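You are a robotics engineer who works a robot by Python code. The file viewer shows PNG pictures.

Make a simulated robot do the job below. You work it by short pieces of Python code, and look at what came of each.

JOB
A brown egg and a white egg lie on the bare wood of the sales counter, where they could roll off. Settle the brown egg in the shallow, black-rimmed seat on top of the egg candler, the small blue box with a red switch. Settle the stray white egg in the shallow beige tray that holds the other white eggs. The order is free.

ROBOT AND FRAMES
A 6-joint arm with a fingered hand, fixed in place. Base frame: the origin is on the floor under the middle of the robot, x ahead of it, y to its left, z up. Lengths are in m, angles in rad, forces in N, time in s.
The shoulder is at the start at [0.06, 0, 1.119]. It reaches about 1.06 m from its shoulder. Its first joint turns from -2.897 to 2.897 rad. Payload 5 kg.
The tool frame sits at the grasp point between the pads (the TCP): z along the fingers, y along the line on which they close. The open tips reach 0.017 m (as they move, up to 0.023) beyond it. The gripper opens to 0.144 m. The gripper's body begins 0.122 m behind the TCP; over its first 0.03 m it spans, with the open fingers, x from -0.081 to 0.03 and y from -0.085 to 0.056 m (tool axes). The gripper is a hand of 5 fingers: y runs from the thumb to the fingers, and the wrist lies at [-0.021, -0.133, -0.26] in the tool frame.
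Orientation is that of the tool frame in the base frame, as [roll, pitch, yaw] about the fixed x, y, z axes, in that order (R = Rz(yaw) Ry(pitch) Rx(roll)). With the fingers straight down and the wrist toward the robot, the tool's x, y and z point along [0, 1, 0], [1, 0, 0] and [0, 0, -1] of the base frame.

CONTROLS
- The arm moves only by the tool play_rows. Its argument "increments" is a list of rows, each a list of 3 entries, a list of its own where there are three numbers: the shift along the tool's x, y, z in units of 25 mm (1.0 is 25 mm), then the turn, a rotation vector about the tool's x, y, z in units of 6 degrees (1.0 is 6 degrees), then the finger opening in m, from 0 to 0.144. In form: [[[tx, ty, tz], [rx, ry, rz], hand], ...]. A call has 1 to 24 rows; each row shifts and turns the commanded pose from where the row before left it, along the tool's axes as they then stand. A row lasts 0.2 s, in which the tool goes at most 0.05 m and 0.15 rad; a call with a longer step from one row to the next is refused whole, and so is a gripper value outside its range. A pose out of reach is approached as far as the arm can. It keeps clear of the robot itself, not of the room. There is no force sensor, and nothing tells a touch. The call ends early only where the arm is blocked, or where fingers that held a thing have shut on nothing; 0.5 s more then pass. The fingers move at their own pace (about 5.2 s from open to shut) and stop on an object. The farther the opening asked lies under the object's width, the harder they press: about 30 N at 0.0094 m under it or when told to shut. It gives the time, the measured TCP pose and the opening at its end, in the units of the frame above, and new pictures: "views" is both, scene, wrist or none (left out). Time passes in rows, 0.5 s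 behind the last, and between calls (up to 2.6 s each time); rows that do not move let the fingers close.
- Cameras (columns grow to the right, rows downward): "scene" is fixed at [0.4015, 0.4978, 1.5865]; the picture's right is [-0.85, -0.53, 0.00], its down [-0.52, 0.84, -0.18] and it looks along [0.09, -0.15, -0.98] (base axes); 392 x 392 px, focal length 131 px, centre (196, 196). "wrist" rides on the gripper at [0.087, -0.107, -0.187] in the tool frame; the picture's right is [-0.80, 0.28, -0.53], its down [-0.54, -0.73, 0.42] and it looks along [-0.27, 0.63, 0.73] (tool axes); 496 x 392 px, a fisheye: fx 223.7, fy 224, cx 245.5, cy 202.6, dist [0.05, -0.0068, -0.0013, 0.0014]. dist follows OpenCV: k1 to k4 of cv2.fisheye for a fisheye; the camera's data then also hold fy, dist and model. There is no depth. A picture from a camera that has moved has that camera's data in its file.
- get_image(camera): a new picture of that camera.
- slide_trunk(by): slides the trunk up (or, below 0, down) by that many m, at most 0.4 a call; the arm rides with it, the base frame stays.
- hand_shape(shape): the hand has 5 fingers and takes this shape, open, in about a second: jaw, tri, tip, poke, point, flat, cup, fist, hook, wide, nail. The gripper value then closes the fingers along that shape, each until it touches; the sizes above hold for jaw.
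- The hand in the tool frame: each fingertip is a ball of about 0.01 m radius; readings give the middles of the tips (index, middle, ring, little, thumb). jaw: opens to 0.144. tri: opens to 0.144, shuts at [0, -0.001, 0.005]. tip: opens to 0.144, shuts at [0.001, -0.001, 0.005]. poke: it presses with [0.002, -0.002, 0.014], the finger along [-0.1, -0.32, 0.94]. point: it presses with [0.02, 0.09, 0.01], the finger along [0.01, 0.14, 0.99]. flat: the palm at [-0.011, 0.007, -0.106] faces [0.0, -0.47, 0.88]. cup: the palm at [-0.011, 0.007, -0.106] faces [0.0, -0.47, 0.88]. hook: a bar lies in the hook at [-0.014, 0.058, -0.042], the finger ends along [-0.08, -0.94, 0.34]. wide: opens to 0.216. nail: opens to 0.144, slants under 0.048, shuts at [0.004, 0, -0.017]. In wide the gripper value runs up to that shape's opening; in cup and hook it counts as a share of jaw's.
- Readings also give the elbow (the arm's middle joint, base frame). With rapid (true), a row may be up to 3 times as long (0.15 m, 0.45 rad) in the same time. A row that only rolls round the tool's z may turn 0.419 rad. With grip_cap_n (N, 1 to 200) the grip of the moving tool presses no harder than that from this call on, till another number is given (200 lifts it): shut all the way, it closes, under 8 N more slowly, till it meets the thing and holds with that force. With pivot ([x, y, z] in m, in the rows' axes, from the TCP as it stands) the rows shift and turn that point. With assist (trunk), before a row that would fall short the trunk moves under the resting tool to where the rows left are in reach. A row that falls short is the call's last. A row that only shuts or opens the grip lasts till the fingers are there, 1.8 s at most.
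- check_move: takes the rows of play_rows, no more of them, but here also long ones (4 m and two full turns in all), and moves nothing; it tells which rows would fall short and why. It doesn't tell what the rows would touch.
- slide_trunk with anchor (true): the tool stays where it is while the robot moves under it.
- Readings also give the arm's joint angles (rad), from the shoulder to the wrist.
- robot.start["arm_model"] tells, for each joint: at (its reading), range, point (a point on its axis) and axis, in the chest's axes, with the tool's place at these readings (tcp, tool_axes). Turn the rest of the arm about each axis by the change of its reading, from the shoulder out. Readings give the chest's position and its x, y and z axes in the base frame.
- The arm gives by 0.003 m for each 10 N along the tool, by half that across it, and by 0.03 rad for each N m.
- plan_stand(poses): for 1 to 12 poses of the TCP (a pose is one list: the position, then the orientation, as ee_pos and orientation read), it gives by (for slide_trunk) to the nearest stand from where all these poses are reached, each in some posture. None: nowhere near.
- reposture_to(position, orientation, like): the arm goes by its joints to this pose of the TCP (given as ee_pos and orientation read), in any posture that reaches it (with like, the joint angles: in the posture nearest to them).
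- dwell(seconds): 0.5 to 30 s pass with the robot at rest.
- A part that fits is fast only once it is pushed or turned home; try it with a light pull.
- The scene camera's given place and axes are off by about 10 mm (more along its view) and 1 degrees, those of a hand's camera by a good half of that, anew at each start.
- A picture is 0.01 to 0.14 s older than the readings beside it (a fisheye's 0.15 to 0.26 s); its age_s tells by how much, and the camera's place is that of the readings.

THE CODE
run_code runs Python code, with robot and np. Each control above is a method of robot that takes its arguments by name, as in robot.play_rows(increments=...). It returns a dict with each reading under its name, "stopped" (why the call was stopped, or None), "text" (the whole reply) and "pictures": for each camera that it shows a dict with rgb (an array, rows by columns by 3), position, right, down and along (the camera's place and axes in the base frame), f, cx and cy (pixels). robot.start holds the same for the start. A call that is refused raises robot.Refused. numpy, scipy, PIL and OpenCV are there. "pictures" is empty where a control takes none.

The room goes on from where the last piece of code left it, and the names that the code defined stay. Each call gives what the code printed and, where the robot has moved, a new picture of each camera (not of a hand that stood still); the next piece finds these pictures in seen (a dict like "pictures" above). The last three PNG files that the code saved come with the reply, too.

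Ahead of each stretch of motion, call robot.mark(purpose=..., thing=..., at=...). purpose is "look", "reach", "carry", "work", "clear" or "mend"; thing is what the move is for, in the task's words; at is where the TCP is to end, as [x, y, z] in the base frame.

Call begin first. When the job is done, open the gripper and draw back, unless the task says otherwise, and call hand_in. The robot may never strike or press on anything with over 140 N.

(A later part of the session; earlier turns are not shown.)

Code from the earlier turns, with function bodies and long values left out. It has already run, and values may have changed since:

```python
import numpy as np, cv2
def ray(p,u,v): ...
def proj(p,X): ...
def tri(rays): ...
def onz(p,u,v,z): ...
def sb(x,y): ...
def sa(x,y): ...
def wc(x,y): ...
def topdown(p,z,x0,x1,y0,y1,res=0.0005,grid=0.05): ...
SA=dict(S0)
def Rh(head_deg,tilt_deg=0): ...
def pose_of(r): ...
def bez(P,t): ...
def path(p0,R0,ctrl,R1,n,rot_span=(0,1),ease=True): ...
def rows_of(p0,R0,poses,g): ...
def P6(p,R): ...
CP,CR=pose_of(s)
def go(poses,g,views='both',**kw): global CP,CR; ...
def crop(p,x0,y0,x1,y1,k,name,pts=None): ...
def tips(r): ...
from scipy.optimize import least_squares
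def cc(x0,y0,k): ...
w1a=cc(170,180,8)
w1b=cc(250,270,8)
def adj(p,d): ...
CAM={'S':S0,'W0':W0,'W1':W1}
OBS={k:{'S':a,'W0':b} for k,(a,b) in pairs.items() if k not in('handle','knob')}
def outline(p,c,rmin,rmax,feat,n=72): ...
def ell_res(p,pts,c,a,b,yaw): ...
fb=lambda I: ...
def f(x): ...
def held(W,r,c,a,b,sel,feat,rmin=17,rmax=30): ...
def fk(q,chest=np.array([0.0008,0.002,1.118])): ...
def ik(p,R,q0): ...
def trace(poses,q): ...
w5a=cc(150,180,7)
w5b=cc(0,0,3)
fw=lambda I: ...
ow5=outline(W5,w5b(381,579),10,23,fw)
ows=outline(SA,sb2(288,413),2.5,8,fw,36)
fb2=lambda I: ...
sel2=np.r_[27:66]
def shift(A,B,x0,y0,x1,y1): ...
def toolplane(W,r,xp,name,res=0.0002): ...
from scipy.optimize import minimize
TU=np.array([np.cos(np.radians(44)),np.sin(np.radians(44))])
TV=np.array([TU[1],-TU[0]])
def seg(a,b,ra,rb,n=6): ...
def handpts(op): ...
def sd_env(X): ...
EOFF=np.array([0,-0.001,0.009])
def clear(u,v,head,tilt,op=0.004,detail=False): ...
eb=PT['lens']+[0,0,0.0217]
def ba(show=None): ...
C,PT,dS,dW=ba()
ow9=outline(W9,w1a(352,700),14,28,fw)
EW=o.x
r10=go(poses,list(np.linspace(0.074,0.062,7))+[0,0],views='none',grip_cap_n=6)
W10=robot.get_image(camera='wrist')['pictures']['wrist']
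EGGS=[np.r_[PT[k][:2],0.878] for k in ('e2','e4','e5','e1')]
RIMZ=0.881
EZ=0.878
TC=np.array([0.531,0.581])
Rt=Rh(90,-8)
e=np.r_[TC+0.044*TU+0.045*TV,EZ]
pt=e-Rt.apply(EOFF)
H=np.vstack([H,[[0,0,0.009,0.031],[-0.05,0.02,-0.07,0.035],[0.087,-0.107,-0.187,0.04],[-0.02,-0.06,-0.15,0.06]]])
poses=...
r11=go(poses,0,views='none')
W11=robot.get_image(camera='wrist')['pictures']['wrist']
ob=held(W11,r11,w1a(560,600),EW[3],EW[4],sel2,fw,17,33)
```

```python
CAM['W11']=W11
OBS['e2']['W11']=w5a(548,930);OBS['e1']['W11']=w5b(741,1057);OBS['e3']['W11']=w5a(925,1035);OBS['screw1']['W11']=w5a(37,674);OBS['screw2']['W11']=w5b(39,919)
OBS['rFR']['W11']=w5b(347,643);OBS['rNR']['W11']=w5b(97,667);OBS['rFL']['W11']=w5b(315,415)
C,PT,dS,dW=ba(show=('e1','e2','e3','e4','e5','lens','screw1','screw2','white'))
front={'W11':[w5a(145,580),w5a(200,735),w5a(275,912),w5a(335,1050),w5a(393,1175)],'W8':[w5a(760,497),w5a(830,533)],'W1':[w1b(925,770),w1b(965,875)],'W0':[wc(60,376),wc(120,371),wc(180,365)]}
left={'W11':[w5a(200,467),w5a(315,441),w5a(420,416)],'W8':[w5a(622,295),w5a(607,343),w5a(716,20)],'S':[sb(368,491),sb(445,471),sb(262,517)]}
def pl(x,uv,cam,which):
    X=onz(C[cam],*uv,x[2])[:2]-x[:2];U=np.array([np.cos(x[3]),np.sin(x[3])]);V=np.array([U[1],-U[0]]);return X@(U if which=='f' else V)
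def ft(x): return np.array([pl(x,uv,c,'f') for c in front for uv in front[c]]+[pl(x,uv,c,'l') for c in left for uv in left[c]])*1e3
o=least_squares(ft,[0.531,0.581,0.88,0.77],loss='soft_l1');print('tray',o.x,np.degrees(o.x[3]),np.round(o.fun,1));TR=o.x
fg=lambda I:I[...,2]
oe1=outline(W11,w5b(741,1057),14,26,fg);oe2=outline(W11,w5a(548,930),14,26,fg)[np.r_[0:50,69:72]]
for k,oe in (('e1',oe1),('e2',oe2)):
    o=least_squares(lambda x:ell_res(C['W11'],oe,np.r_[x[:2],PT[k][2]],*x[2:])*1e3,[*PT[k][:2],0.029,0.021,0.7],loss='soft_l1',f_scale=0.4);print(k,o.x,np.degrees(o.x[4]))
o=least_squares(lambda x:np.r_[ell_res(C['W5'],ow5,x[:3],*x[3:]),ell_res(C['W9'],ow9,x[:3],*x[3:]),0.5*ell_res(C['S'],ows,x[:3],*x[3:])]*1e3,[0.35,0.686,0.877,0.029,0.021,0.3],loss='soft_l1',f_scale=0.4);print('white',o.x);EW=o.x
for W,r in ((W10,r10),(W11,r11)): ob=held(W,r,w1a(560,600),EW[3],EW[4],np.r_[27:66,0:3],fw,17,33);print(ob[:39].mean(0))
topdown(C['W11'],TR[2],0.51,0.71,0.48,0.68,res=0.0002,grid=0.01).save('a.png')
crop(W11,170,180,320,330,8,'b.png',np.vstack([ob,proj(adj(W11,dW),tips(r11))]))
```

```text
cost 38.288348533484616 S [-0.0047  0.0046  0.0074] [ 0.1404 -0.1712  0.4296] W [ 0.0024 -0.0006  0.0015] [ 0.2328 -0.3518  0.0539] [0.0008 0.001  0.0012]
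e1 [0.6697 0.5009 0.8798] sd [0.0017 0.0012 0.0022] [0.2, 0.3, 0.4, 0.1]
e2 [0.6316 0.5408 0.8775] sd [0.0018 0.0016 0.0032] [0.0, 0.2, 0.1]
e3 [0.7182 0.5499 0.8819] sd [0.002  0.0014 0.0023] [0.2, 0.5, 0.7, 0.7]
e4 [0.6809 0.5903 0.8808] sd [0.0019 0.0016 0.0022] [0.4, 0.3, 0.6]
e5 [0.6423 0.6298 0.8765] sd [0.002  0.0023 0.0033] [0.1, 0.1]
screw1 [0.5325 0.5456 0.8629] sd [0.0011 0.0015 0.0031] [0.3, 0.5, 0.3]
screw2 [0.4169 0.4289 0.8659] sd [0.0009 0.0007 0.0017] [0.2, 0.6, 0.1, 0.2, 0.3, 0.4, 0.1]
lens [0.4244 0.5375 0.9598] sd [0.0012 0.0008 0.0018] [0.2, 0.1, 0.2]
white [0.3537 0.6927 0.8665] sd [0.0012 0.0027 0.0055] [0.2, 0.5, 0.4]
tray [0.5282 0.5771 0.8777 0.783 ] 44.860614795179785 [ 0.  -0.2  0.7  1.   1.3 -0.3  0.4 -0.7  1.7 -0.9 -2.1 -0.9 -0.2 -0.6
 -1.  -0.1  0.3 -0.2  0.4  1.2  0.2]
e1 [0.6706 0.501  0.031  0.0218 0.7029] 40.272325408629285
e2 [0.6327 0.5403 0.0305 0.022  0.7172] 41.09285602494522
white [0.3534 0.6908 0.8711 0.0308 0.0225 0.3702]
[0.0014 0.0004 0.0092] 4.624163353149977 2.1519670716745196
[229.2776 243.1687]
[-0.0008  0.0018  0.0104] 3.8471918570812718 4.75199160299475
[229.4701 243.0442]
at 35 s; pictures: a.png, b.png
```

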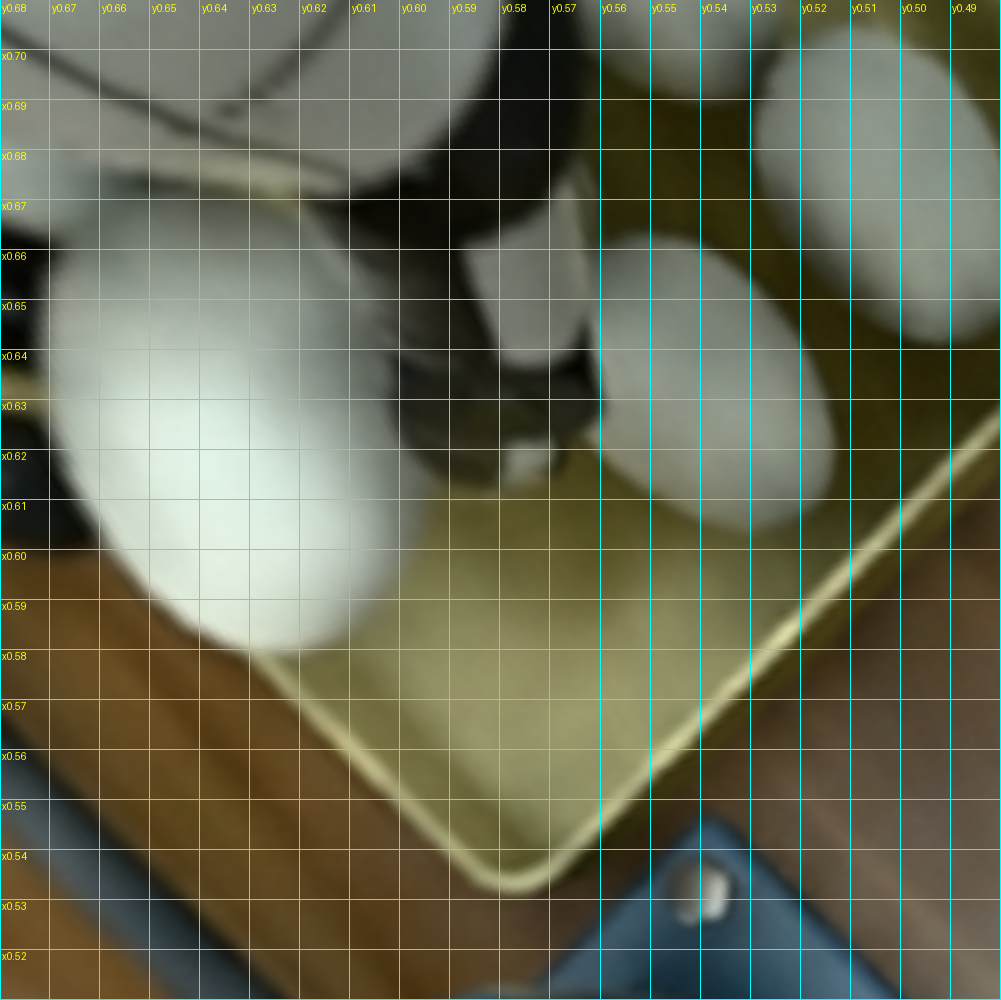

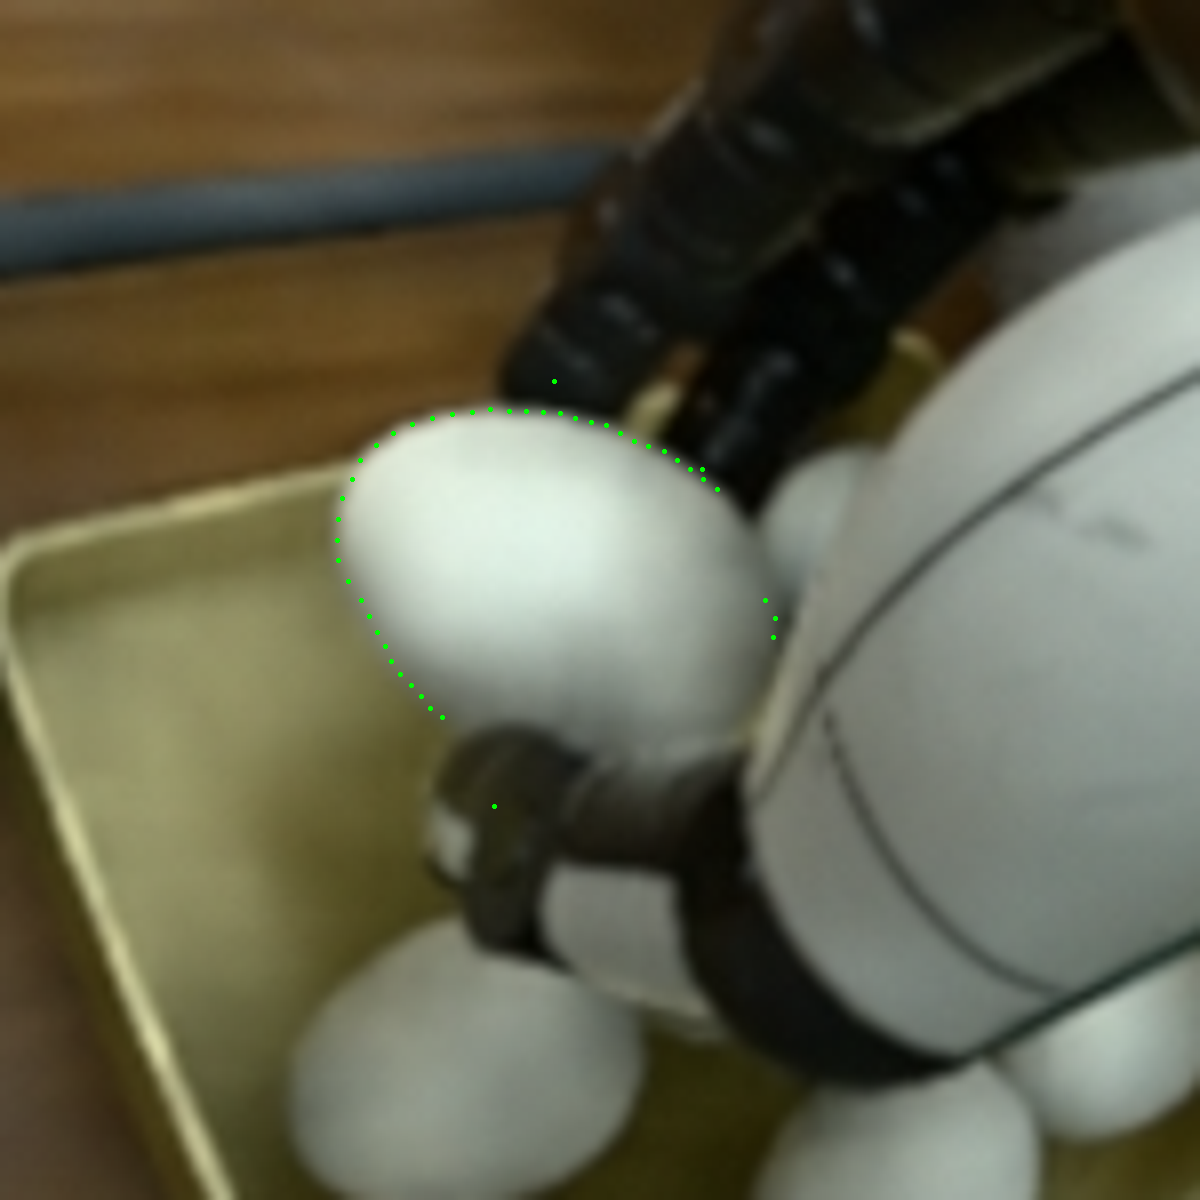

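```python
TC=TR[:2];TU=np.array([np.cos(TR[3]),np.sin(TR[3])]);TV=np.array([TU[1],-TU[0]]);RIMZ=0.879;EZ=0.877
e2=np.array([0.6318,0.540,0.879]);EGGS=[e2,e2+np.r_[0.07*TU,0],e2+np.r_[0.07*TU-0.055*TV,0],e2+np.r_[0.055*TV,0]];print(EGGS)
for tilt in (-16,-12,-8,-4):
    for head in (84,88,92,96):
        o=minimize(lambda x:-clear(x[0],x[1],head,tilt),[0.046,0.044],method='Nelder-Mead',options=dict(xatol=1e-4,fatol=1e-5))
        R=Rh(head,tilt);print(tilt,head,round(-o.fun*1e3,1),o.x,np.r_[TC+o.x[0]*TU+o.x[1]*TV,EZ]-R.apply(EOFF),clear(*o.x,head,tilt,detail=True))
```

```text
[array([0.6318, 0.54  , 0.879 ]), array([0.6814, 0.5894, 0.879 ]), array([0.6426, 0.6284, 0.879 ]), array([0.6706, 0.501 , 0.879 ])]
-16 84 3.2 [0.0505 0.0375] [0.5903 0.5846 0.8859] {'egg0': 0.0093, 'egg1': 0.0333, 'egg2': 0.0032, 'egg3': 0.0573, 'front': 0.0032, 'left': 0.0032, 'candler': 0.0393}
-16 88 4.2 [0.0496 0.0402] [0.5917 0.5821 0.8859] {'egg0': 0.0047, 'egg1': 0.0318, 'egg2': 0.0042, 'egg3': 0.0519, 'front': 0.0042, 'left': 0.0042, 'candler': 0.0459}
-16 92 3.6 [0.0466 0.04  ] [0.5895 0.58   0.8859] {'egg0': 0.0036, 'egg1': 0.0339, 'egg2': 0.0084, 'egg3': 0.0497, 'front': 0.0036, 'left': 0.0036, 'candler': 0.0481}
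-16 96 2.8 [0.0435 0.0395] [0.5871 0.5782 0.8859] {'egg0': 0.0029, 'egg1': 0.0363, 'egg2': 0.013, 'egg3': 0.0481, 'front': 0.0029, 'left': 0.0028, 'candler': 0.0448}
-12 84 3.0 [0.0479 0.0402] [0.5905 0.5815 0.886 ] {'egg0': 0.0089, 'egg1': 0.0333, 'egg2': 0.003, 'egg3': 0.0567, 'front': 0.003, 'left': 0.0031, 'candler': 0.0395}
-12 88 4.1 [0.0472 0.0427] [0.5918 0.5792 0.886 ] {'egg0': 0.0046, 'egg1': 0.0319, 'egg2': 0.0041, 'egg3': 0.0516, 'front': 0.0041, 'left': 0.0041, 'candler': 0.0456}
-12 92 3.4 [0.0443 0.0428] [0.5899 0.5771 0.886 ] {'egg0': 0.0034, 'egg1': 0.0336, 'egg2': 0.0082, 'egg3': 0.0494, 'front': 0.0035, 'left': 0.0034, 'candler': 0.0466}
-12 96 2.7 [0.0414 0.0426] [0.5877 0.5752 0.886 ] {'egg0': 0.0027, 'egg1': 0.0358, 'egg2': 0.0126, 'egg3': 0.0477, 'front': 0.0027, 'left': 0.0027, 'candler': 0.0433}
-8 84 2.9 [0.046  0.0422] [0.5906 0.5793 0.8861] {'egg0': 0.0075, 'egg1': 0.0336, 'egg2': 0.0029, 'egg3': 0.0566, 'front': 0.0029, 'left': 0.003, 'candler': 0.0396}
-8 88 4.1 [0.0454 0.0448] [0.592  0.5771 0.8861] {'egg0': 0.0045, 'egg1': 0.032, 'egg2': 0.0041, 'egg3': 0.0516, 'front': 0.0041, 'left': 0.0041, 'candler': 0.0455}
-8 92 3.4 [0.0427 0.0448] [0.5901 0.5751 0.8861] {'egg0': 0.0034, 'egg1': 0.0336, 'egg2': 0.0082, 'egg3': 0.0495, 'front': 0.0034, 'left': 0.0034, 'candler': 0.0456}
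-8 96 2.6 [0.0397 0.0448] [0.588  0.5731 0.8861] {'egg0': 0.0026, 'egg1': 0.0356, 'egg2': 0.0126, 'egg3': 0.0477, 'front': 0.0027, 'left': 0.0026, 'candler': 0.0422}
-4 84 2.7 [0.0443 0.0435] [0.5903 0.5779 0.886 ] {'egg0': 0.0061, 'egg1': 0.034, 'egg2': 0.0028, 'egg3': 0.0573, 'front': 0.0028, 'left': 0.0027, 'candler': 0.0392}
-4 88 3.9 [0.0438 0.0461] [0.5918 0.5757 0.886 ] {'egg0': 0.0039, 'egg1': 0.0325, 'egg2': 0.004, 'egg3': 0.0523, 'front': 0.0039, 'left': 0.004, 'candler': 0.0448}
-4 92 3.3 [0.0413 0.0465] [0.5903 0.5737 0.886 ] {'egg0': 0.0033, 'egg1': 0.0338, 'egg2': 0.0079, 'egg3': 0.0501, 'front': 0.0033, 'left': 0.0034, 'candler': 0.0446}
-4 96 2.6 [0.0385 0.0465] [0.5883 0.5717 0.886 ] {'egg0': 0.0026, 'egg1': 0.0356, 'egg2': 0.0123, 'egg3': 0.0484, 'front': 0.0026, 'left': 0.0026, 'candler': 0.0415}
at 35 s; pictures: none, as the robot has not moved
```

```python
robot.mark(purpose='carry',thing='stray white egg',at=[0.591,0.5767,0.885])
poses=path(CP,CR,[[0.5937,0.579,0.935],[0.5937,0.579,0.92],[0.5937,0.579,0.900]],Rh(89,-8),7)
r12=go(poses,0,views='none')
W12=robot.get_image(camera='wrist')['pictures']['wrist']
def model_pts():
    P=[np.r_[TC+t*TU,TR[2]] for t in np.arange(0,0.2,0.01)]+[np.r_[TC+t*TV,TR[2]] for t in np.arange(0,0.2,0.01)]
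    return np.array(P+EGGS)
crop(W12,150,180,320,350,7,'a.png',proj(adj(W12,dW),model_pts()))
ob=held(W12,r12,w1a(560,600),EW[3],EW[4],np.r_[27:66],fw,17,33);print(ob.mean(0))
```

```text
t: 36.7
ee_pos: [0.5913, 0.5765, 0.8993]
orientation: [3.004, 0.001, 3.13]
finger_gap: 0.0355
shape: tri
fingertips: [[0.0123, 0.0268, 0.0065], [-0.0126, 0.0266, 0.0051], [-0.0352, -0.0067, -0.0925], [-0.0526, -0.0082, -0.1003], [0.0006, -0.032, 0.0045]]
joint angles: [-0.637, 0.915, 0.0, 1.157, 0.698, 0.902, -1.759]
elbow: [0.3071, 0.1803, 1.3055]
joints allow a turn about the tool's z of: [0.524, -0.524]
trunk travel left (down, up): [-0.528, 0.062]
chest position: [0.0017, 0.0025, 1.1193]
chest axes: [[1.0, 0.0, -0.0014], [0.0, 1.0, -0.0019], [0.0014, 0.0019, 1.0]]
stopped None err [-0.0024 -0.0025 -0.0007] [ 0.1164 -0.0104 -0.3405]
[0.0012 0.0027 0.0124] 6.869064015862866 2.693435392403526
[229.3603 243.0806]
at 37 s; pictures: scene, wrist, a.png
```

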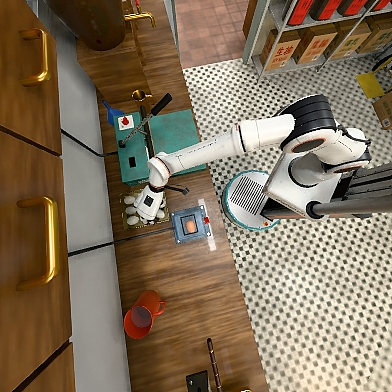

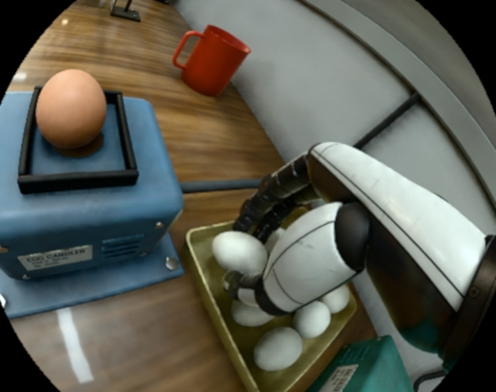

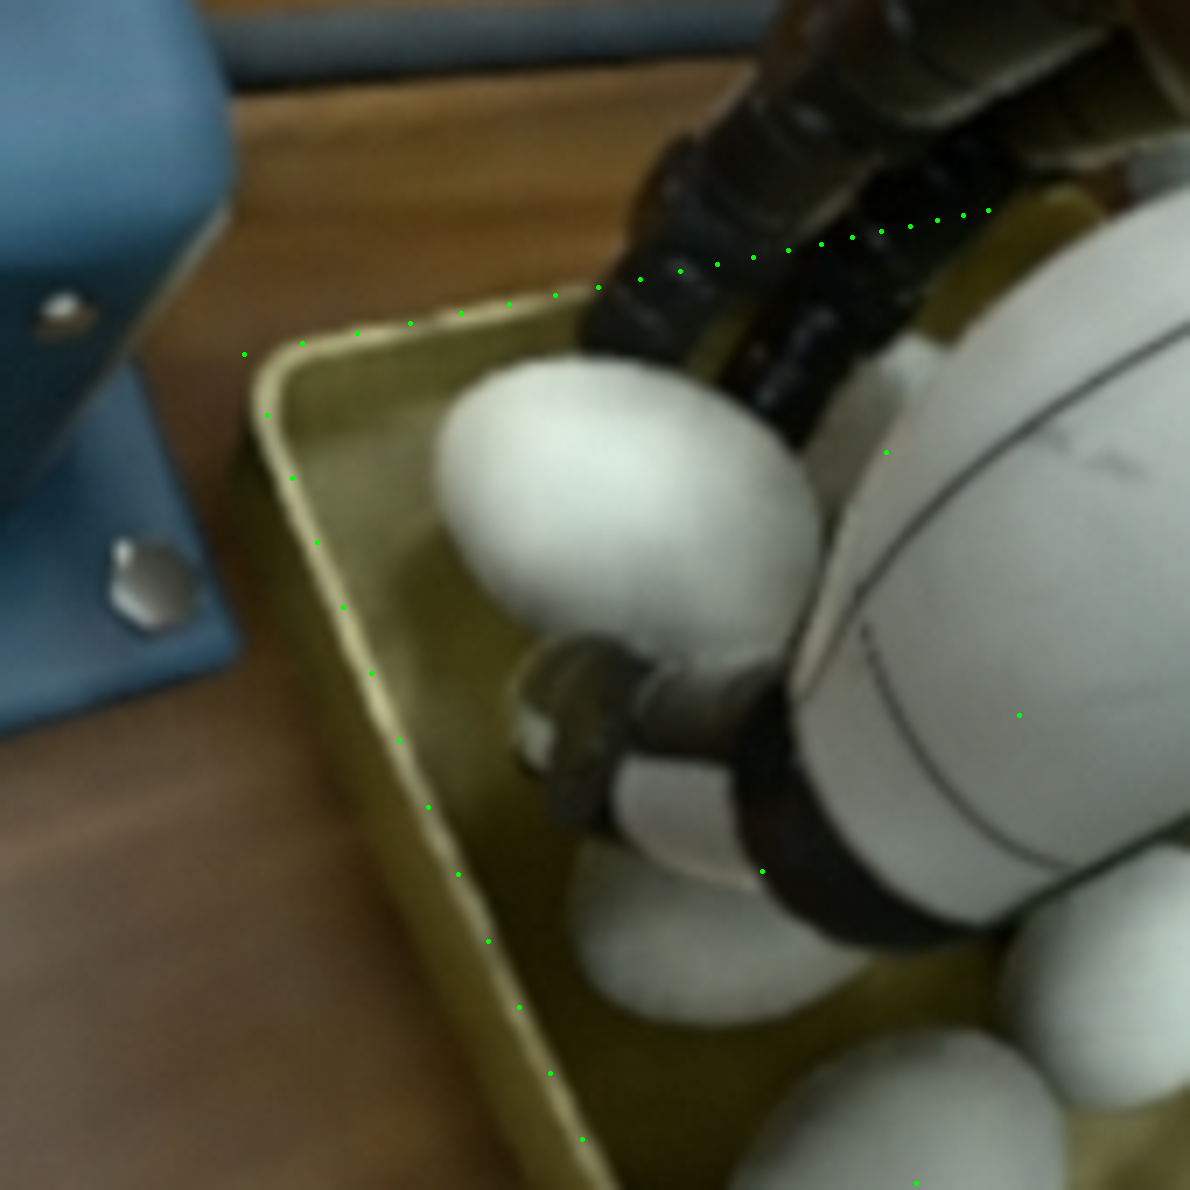

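```python
poses=path(CP,CR,[[0.5937,0.579,0.8835]],CR,5)
r13=go(poses,0,views='none')
W13=robot.get_image(camera='wrist')['pictures']['wrist']
crop(W13,150,180,320,350,7,'a.png',proj(adj(W13,dW),model_pts()))
ob=held(W13,r13,w1a(560,600),EW[3],EW[4],np.r_[27:66],fw,17,33);print(ob.mean(0))
```

```text
t: 38.1
ee_pos: [0.5917, 0.5776, 0.8823]
orientation: [3.004, 0.001, 3.13]
finger_gap: 0.0356
shape: tri
fingertips: [[0.0123, 0.0268, 0.0065], [-0.0126, 0.0266, 0.0051], [-0.0352, -0.0067, -0.0925], [-0.0526, -0.0082, -0.1003], [0.0006, -0.032, 0.0045]]
joint angles: [-0.637, 0.942, 0.0, 1.15, 0.721, 0.887, -1.778]
elbow: [0.3094, 0.1824, 1.2938]
joints allow a turn about the tool's z of: [0.524, -0.524]
trunk travel left (down, up): [-0.528, 0.062]
chest position: [0.0016, 0.0024, 1.1193]
chest axes: [[1.0, 0.0, -0.0013], [0.0, 1.0, -0.0019], [0.0013, 0.0019, 1.0]]
stopped None err [-0.002  -0.0014 -0.0012] [ 0.1164 -0.0104 -0.3405]
[ 0.0008 -0.0003  0.0093] 4.3481488905479235 2.405631884378394
[229.4532 243.1313]
at 38 s; pictures: scene, wrist, a.png
```

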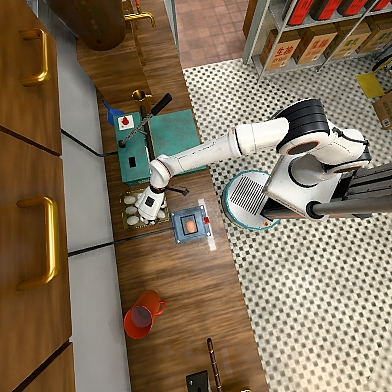

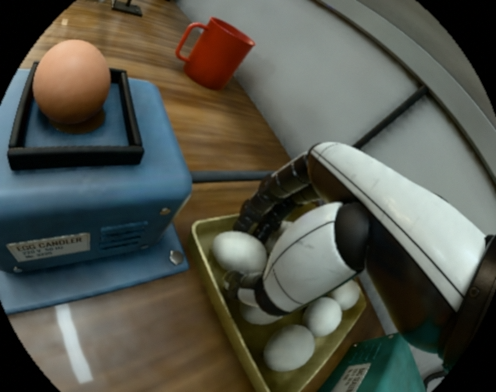

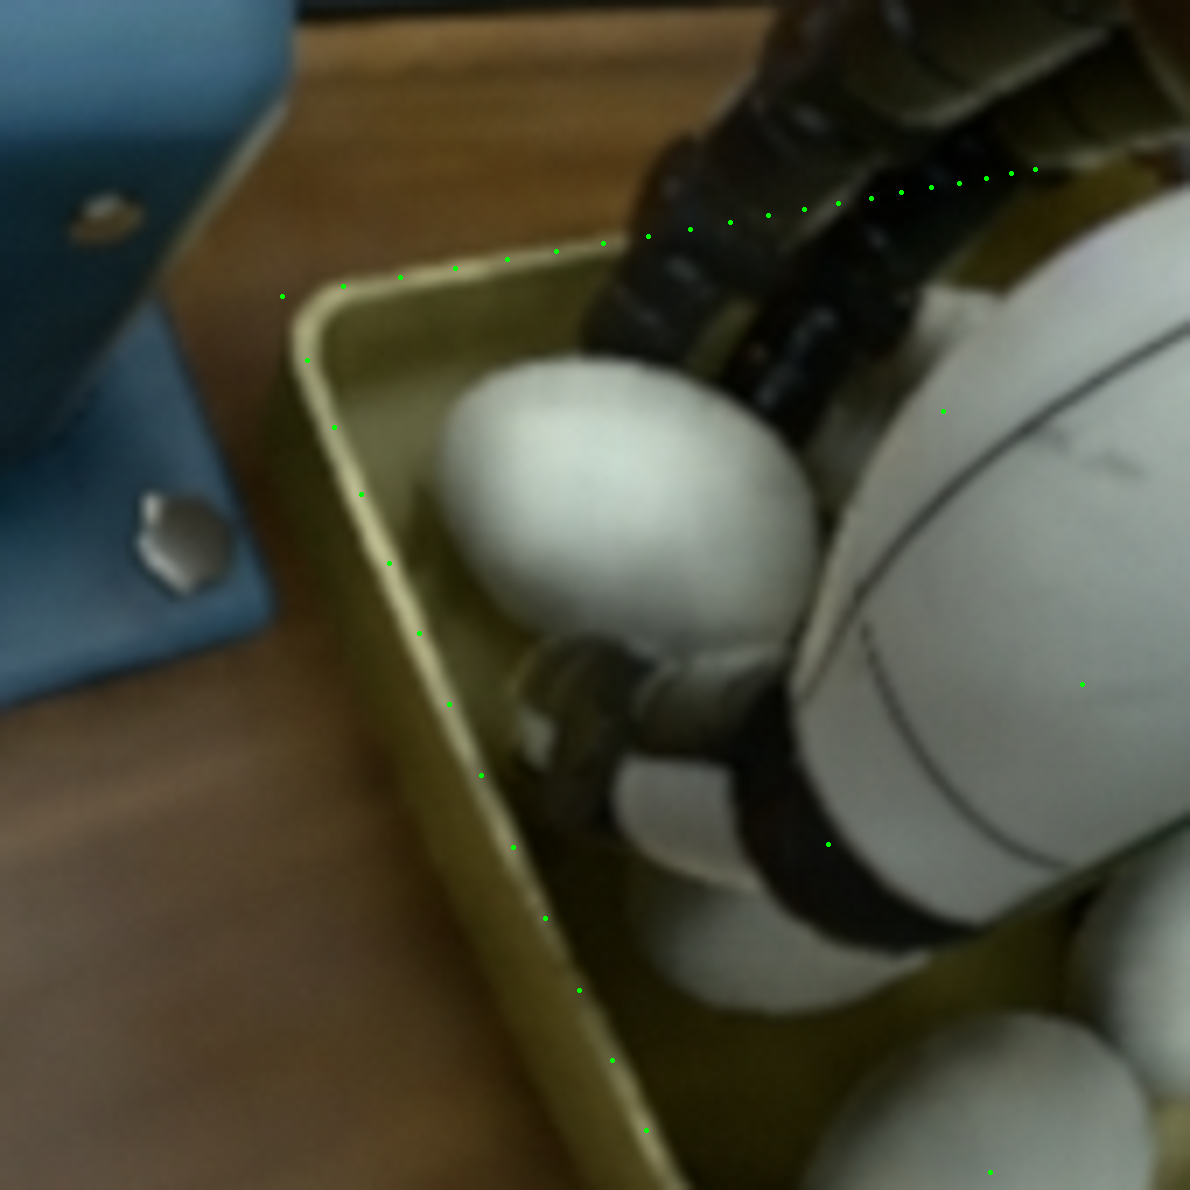

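```python
poses=path(CP,CR,[CP+np.array([0,-0.0005,-0.002])],CR,2)
r14=go(poses,0,views='none')
robot.mark(purpose='clear',thing='stray white egg',at=[0.53,0.43,1.08])
r15=go([(CP,CR)],0.049,views='none')
W15=robot.get_image(camera='wrist')['pictures']['wrist']
crop(W15,150,180,320,350,7,'a.png',proj(adj(W15,dW),model_pts()))
ob=held(W15,r15,w1a(560,600),EW[3],EW[4],np.r_[27:66],fw,17,33);print(ob.mean(0))
```

```text
t: 38.8
ee_pos: [0.592, 0.5774, 0.8818]
orientation: [3.002, 0.001, 3.13]
finger_gap: 0.0357
shape: tri
fingertips: [[0.0123, 0.0268, 0.0065], [-0.0126, 0.0266, 0.0051], [-0.0352, -0.0067, -0.0925], [-0.0526, -0.0082, -0.1003], [0.0006, -0.032, 0.0045]]
joint angles: [-0.637, 0.944, 0.0, 1.148, 0.723, 0.887, -1.78]
elbow: [0.3075, 0.1839, 1.2944]
joints allow a turn about the tool's z of: [0.524, -0.524]
trunk travel left (down, up): [-0.528, 0.062]
chest position: [0.0015, 0.0023, 1.1194]
chest axes: [[1.0, 0.0, -0.0013], [0.0, 1.0, -0.0018], [0.0013, 0.0018, 1.0]]
stopped None err [-0.0017 -0.0011  0.0003] [ 0.0018 -0.01   -0.3405]
t: 40.3
ee_pos: [0.5932, 0.5766, 0.8811]
orientation: [3.004, 0.001, 3.13]
finger_gap: 0.049
shape: tri
fingertips: [[0.0113, 0.0348, 0.0055], [-0.0122, 0.0346, 0.0066], [-0.035, -0.0107, -0.0798], [-0.0517, -0.0107, -0.0896], [0.0004, -0.0368, 0.004]]
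joint angles: [-0.637, 0.944, 0.0, 1.152, 0.724, 0.883, -1.782]
elbow: [0.3075, 0.1839, 1.2944]
joints allow a turn about the tool's z of: [0.524, -0.524]
trunk travel left (down, up): [-0.528, 0.062]
chest position: [0.0017, 0.0023, 1.1193]
chest axes: [[1.0, -0.0001, -0.0014], [0.0001, 1.0, -0.0018], [0.0014, 0.0018, 1.0]]
stopped None err [-0.0005 -0.0019 -0.0004] [ 0.1164 -0.0104 -0.3405]
[0.0032 0.0019 0.0071] 4.387425655165748 20.71103970101016
[230.4015 241.7163]
at 40 s; pictures: scene, wrist, a.png
```

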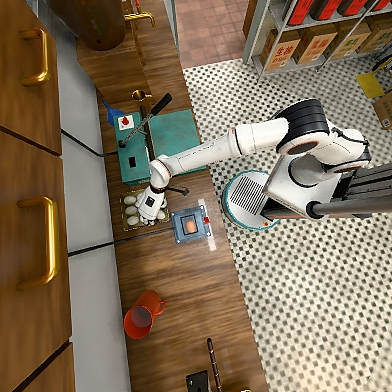

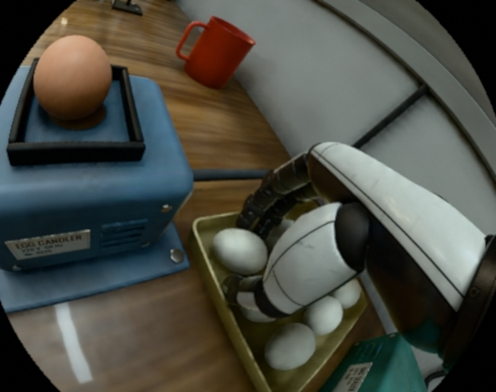

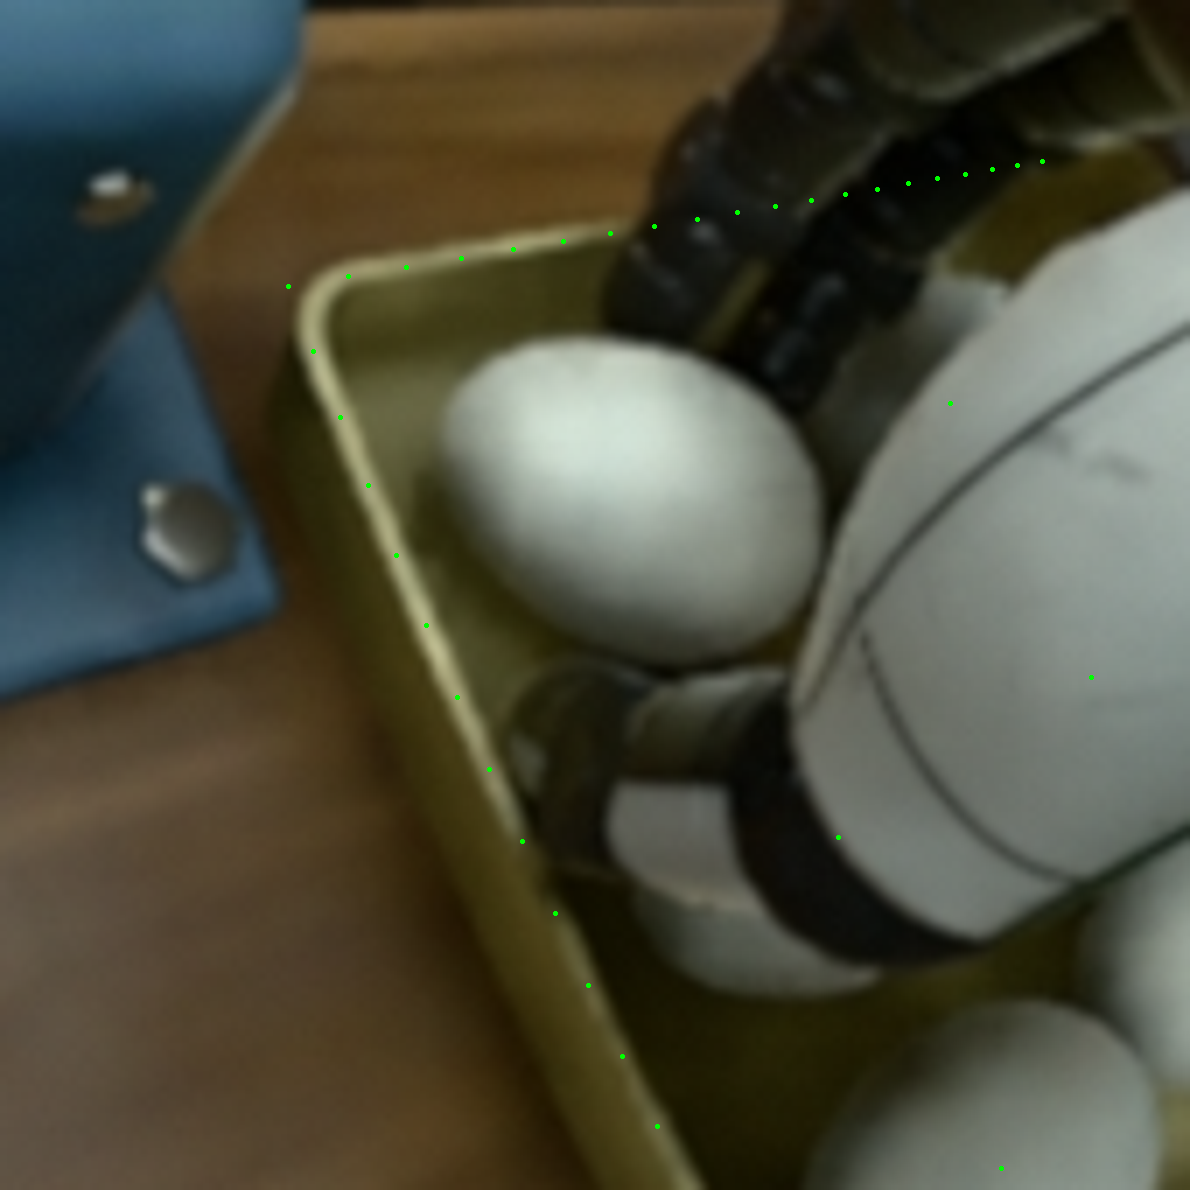

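```python
robot.mark(purpose='clear',thing='stray white egg',at=[0.55,0.42,1.08])
poses=path(CP,CR,[CP+[0,0,0.06],CP+[0,0,0.12],CP+[0,0,0.17],[0.585,0.53,1.07],[0.55,0.42,1.08]],Rh(70,-4),16,rot_span=(0.35,1))
gs=[0.049 if p[2]<0.935 else 0 for p,R in poses];k=gs.count(0);gs[-k:]=list(np.linspace(0.056,0.11,k))
print([(np.round(p,3).tolist(),round(g,3)) for (p,R),g in zip(poses,gs)][:8])
r16=go(poses,gs,views='none')
W16=robot.get_image(camera='wrist')['pictures']['wrist'];S16=robot.get_image(camera='scene')['pictures']['scene']
crop(W16,0,0,496,392,3,'a.png');crop(S16,110,170,250,290,9,'b.png')
```

```text
[([0.594, 0.578, 0.884], 0.049), ([0.594, 0.578, 0.893], 0.049), ([0.594, 0.578, 0.908], 0.049), ([0.594, 0.578, 0.927], 0.049), ([0.594, 0.578, 0.95], np.float64(0.056)), ([0.593, 0.576, 0.977], np.float64(0.061)), ([0.592, 0.57, 1.005], np.float64(0.066)), ([0.589, 0.557, 1.032], np.float64(0.071))]
t: 43.9
ee_pos: [0.5479, 0.4191, 1.0789]
orientation: [3.075, -0.003, 2.79]
finger_gap: 0.1117
shape: tri
fingertips: [[0.0122, 0.0654, 0.0061], [-0.012, 0.0645, 0.0056], [-0.0353, -0.0108, -0.0786], [-0.0504, -0.0115, -0.0881], [0.0002, -0.0672, 0.0049]]
joint angles: [-0.529, 0.276, 0.0, 1.677, 0.466, 0.843, -1.328]
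elbow: [0.1773, 0.0702, 1.448]
joints allow a turn about the tool's z of: [0.349, -1.396]
trunk travel left (down, up): [-0.528, 0.062]
chest position: [0.0008, 0.0017, 1.1179]
chest axes: [[1.0, 0.0, -0.001], [0.0, 1.0, -0.0013], [0.001, 0.0013, 1.0]]
stopped None err [-0.0021 -0.0009 -0.0011] [0.1843 0.1616 0.1562]
at 44 s; pictures: scene, wrist, a.png, b.png
```

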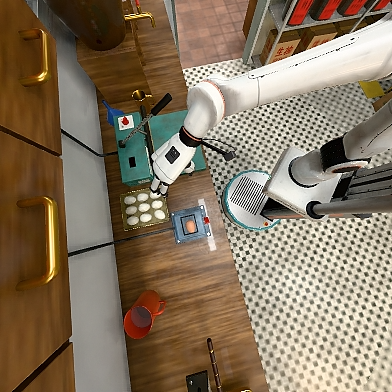

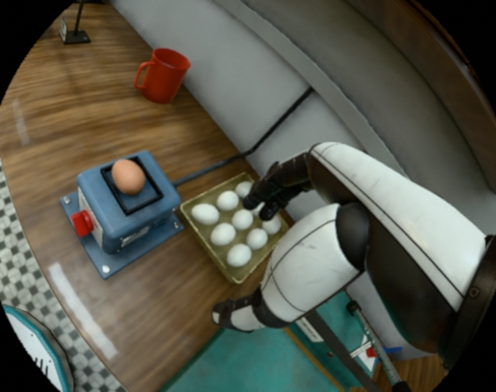

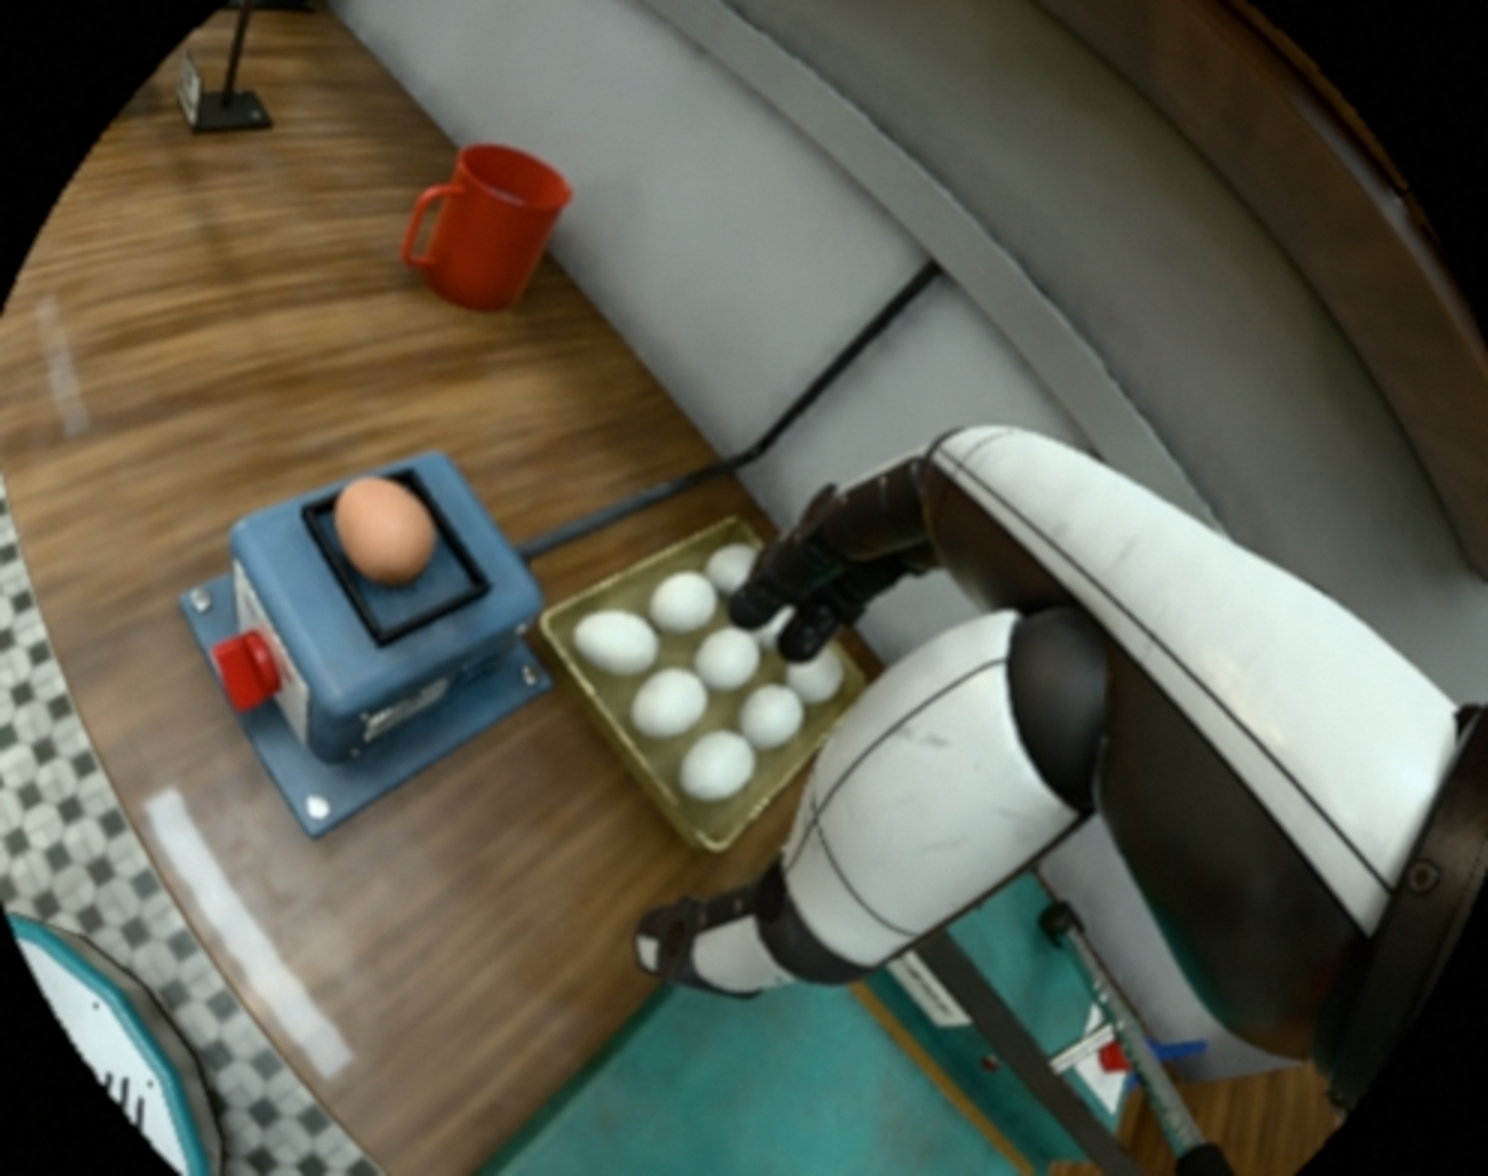

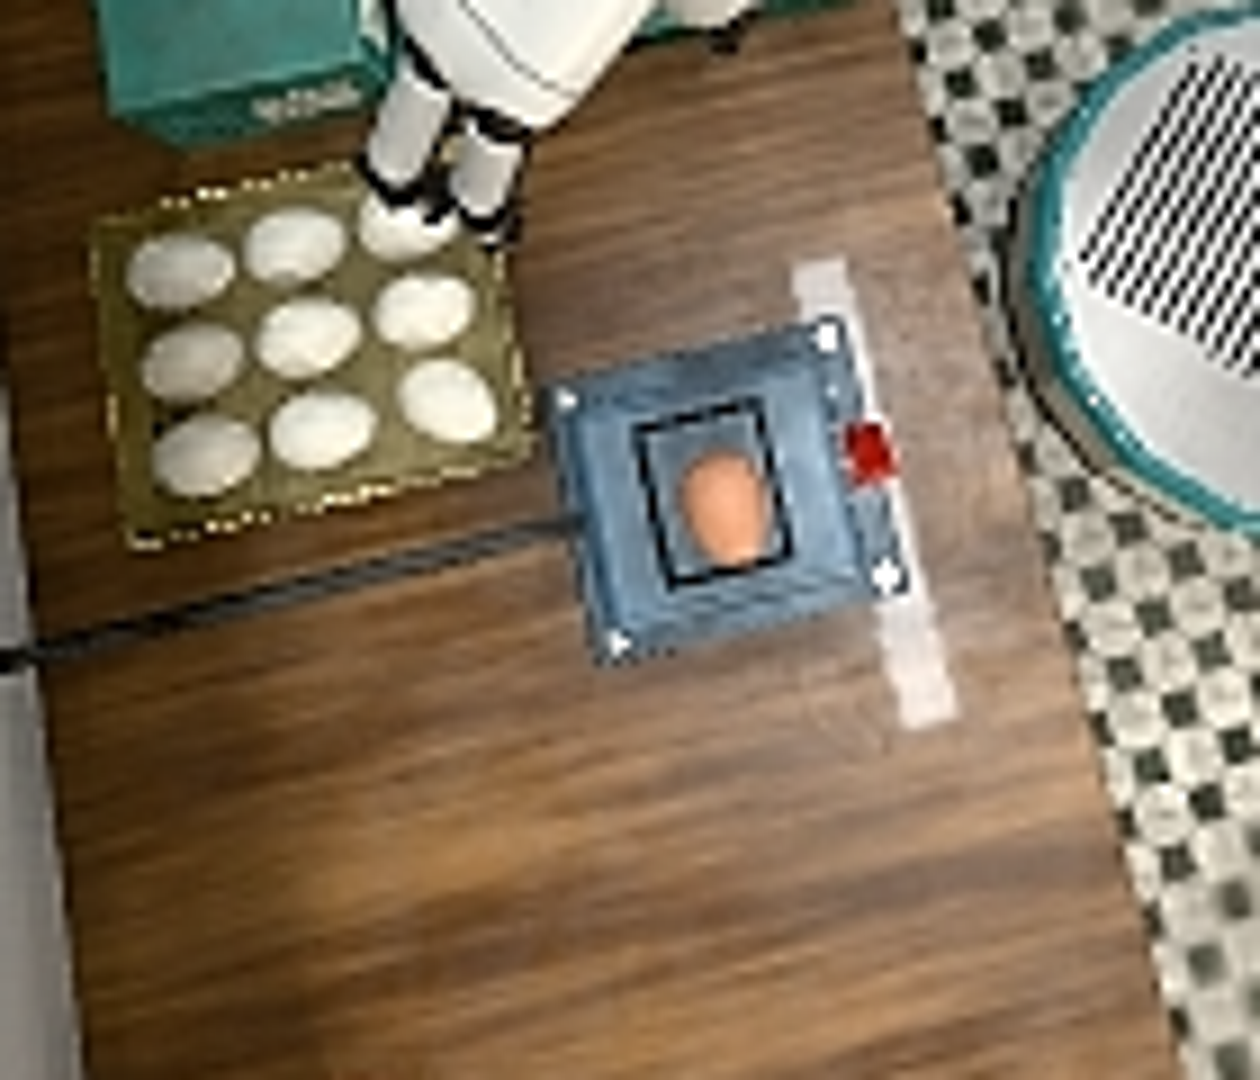

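```python
robot.dwell(seconds=1.0)
W17=robot.get_image(camera='wrist')['pictures']['wrist'];S17=robot.get_image(camera='scene')['pictures']['scene']
print('white',shift(W16,W17,190,202,221,226),'brown',shift(W16,W17,110,157,147,197),'candler',shift(W16,W17,60,200,130,280))
print('tray vs start px',shift(SA,S17,118,194,150,233),'candler',shift(SA,S17,200,203,214,238),'jug',shift(SA,S17,120,288,168,340))
crop(W17,50,130,290,300,5,'a.png')
```

```text
white [ 0.87 -1.01] brown [ 0.47 -0.09] candler [1.17 0.12]
tray vs start px [0.1  0.35] candler [-0.01 -0.  ] jug [-0.01  0.01]
at 45 s; pictures: scene, wrist, a.png
```

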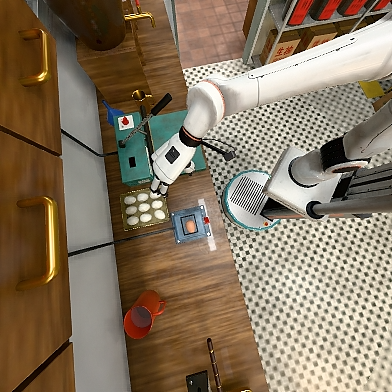

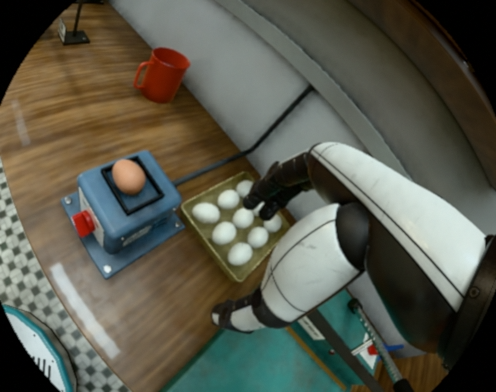

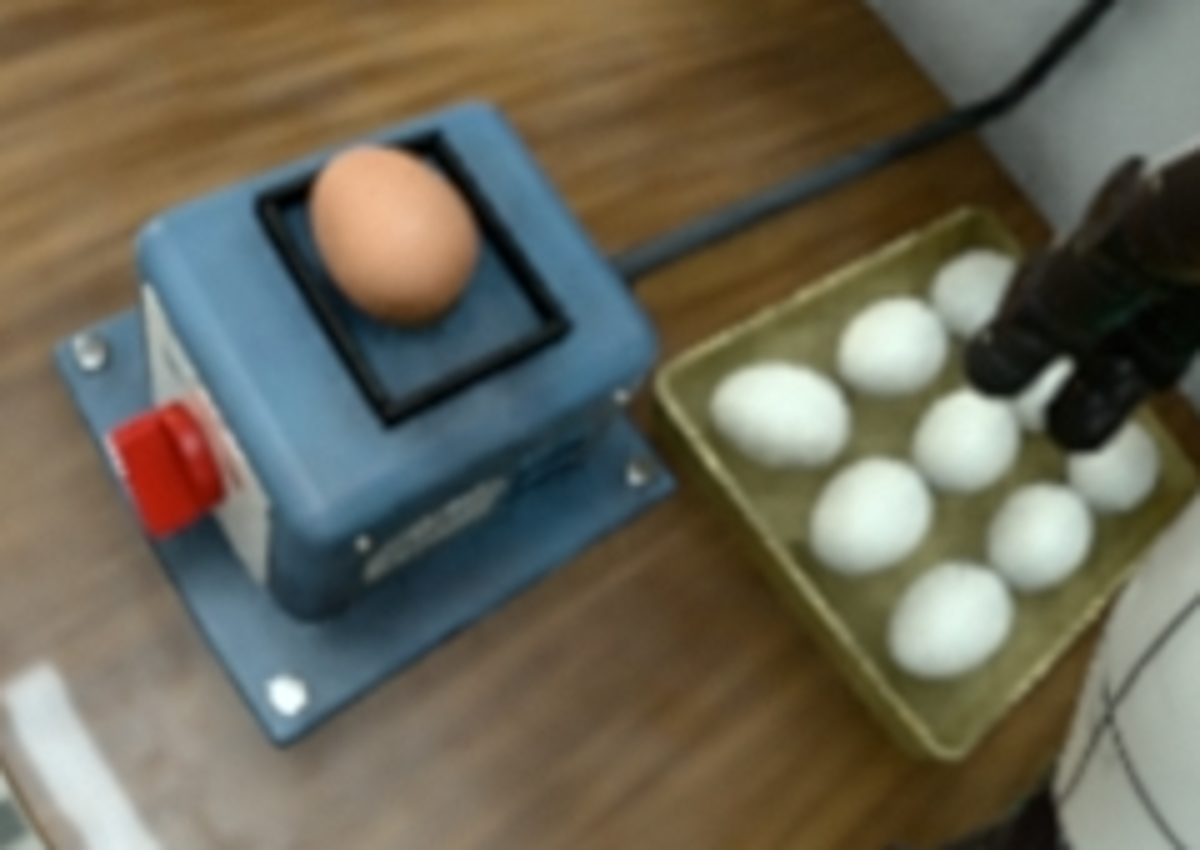

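```python
print('white',shift(S16,S17,153,208,167,221),'brown',shift(S16,S17,184,218,197,235))
```

```text
white [ 0.   -0.01] brown [-0.01 -0.  ]
at 45 s; pictures: none, as the robot has not moved
```

Request:
hand_in()

```text
Handed in.
```

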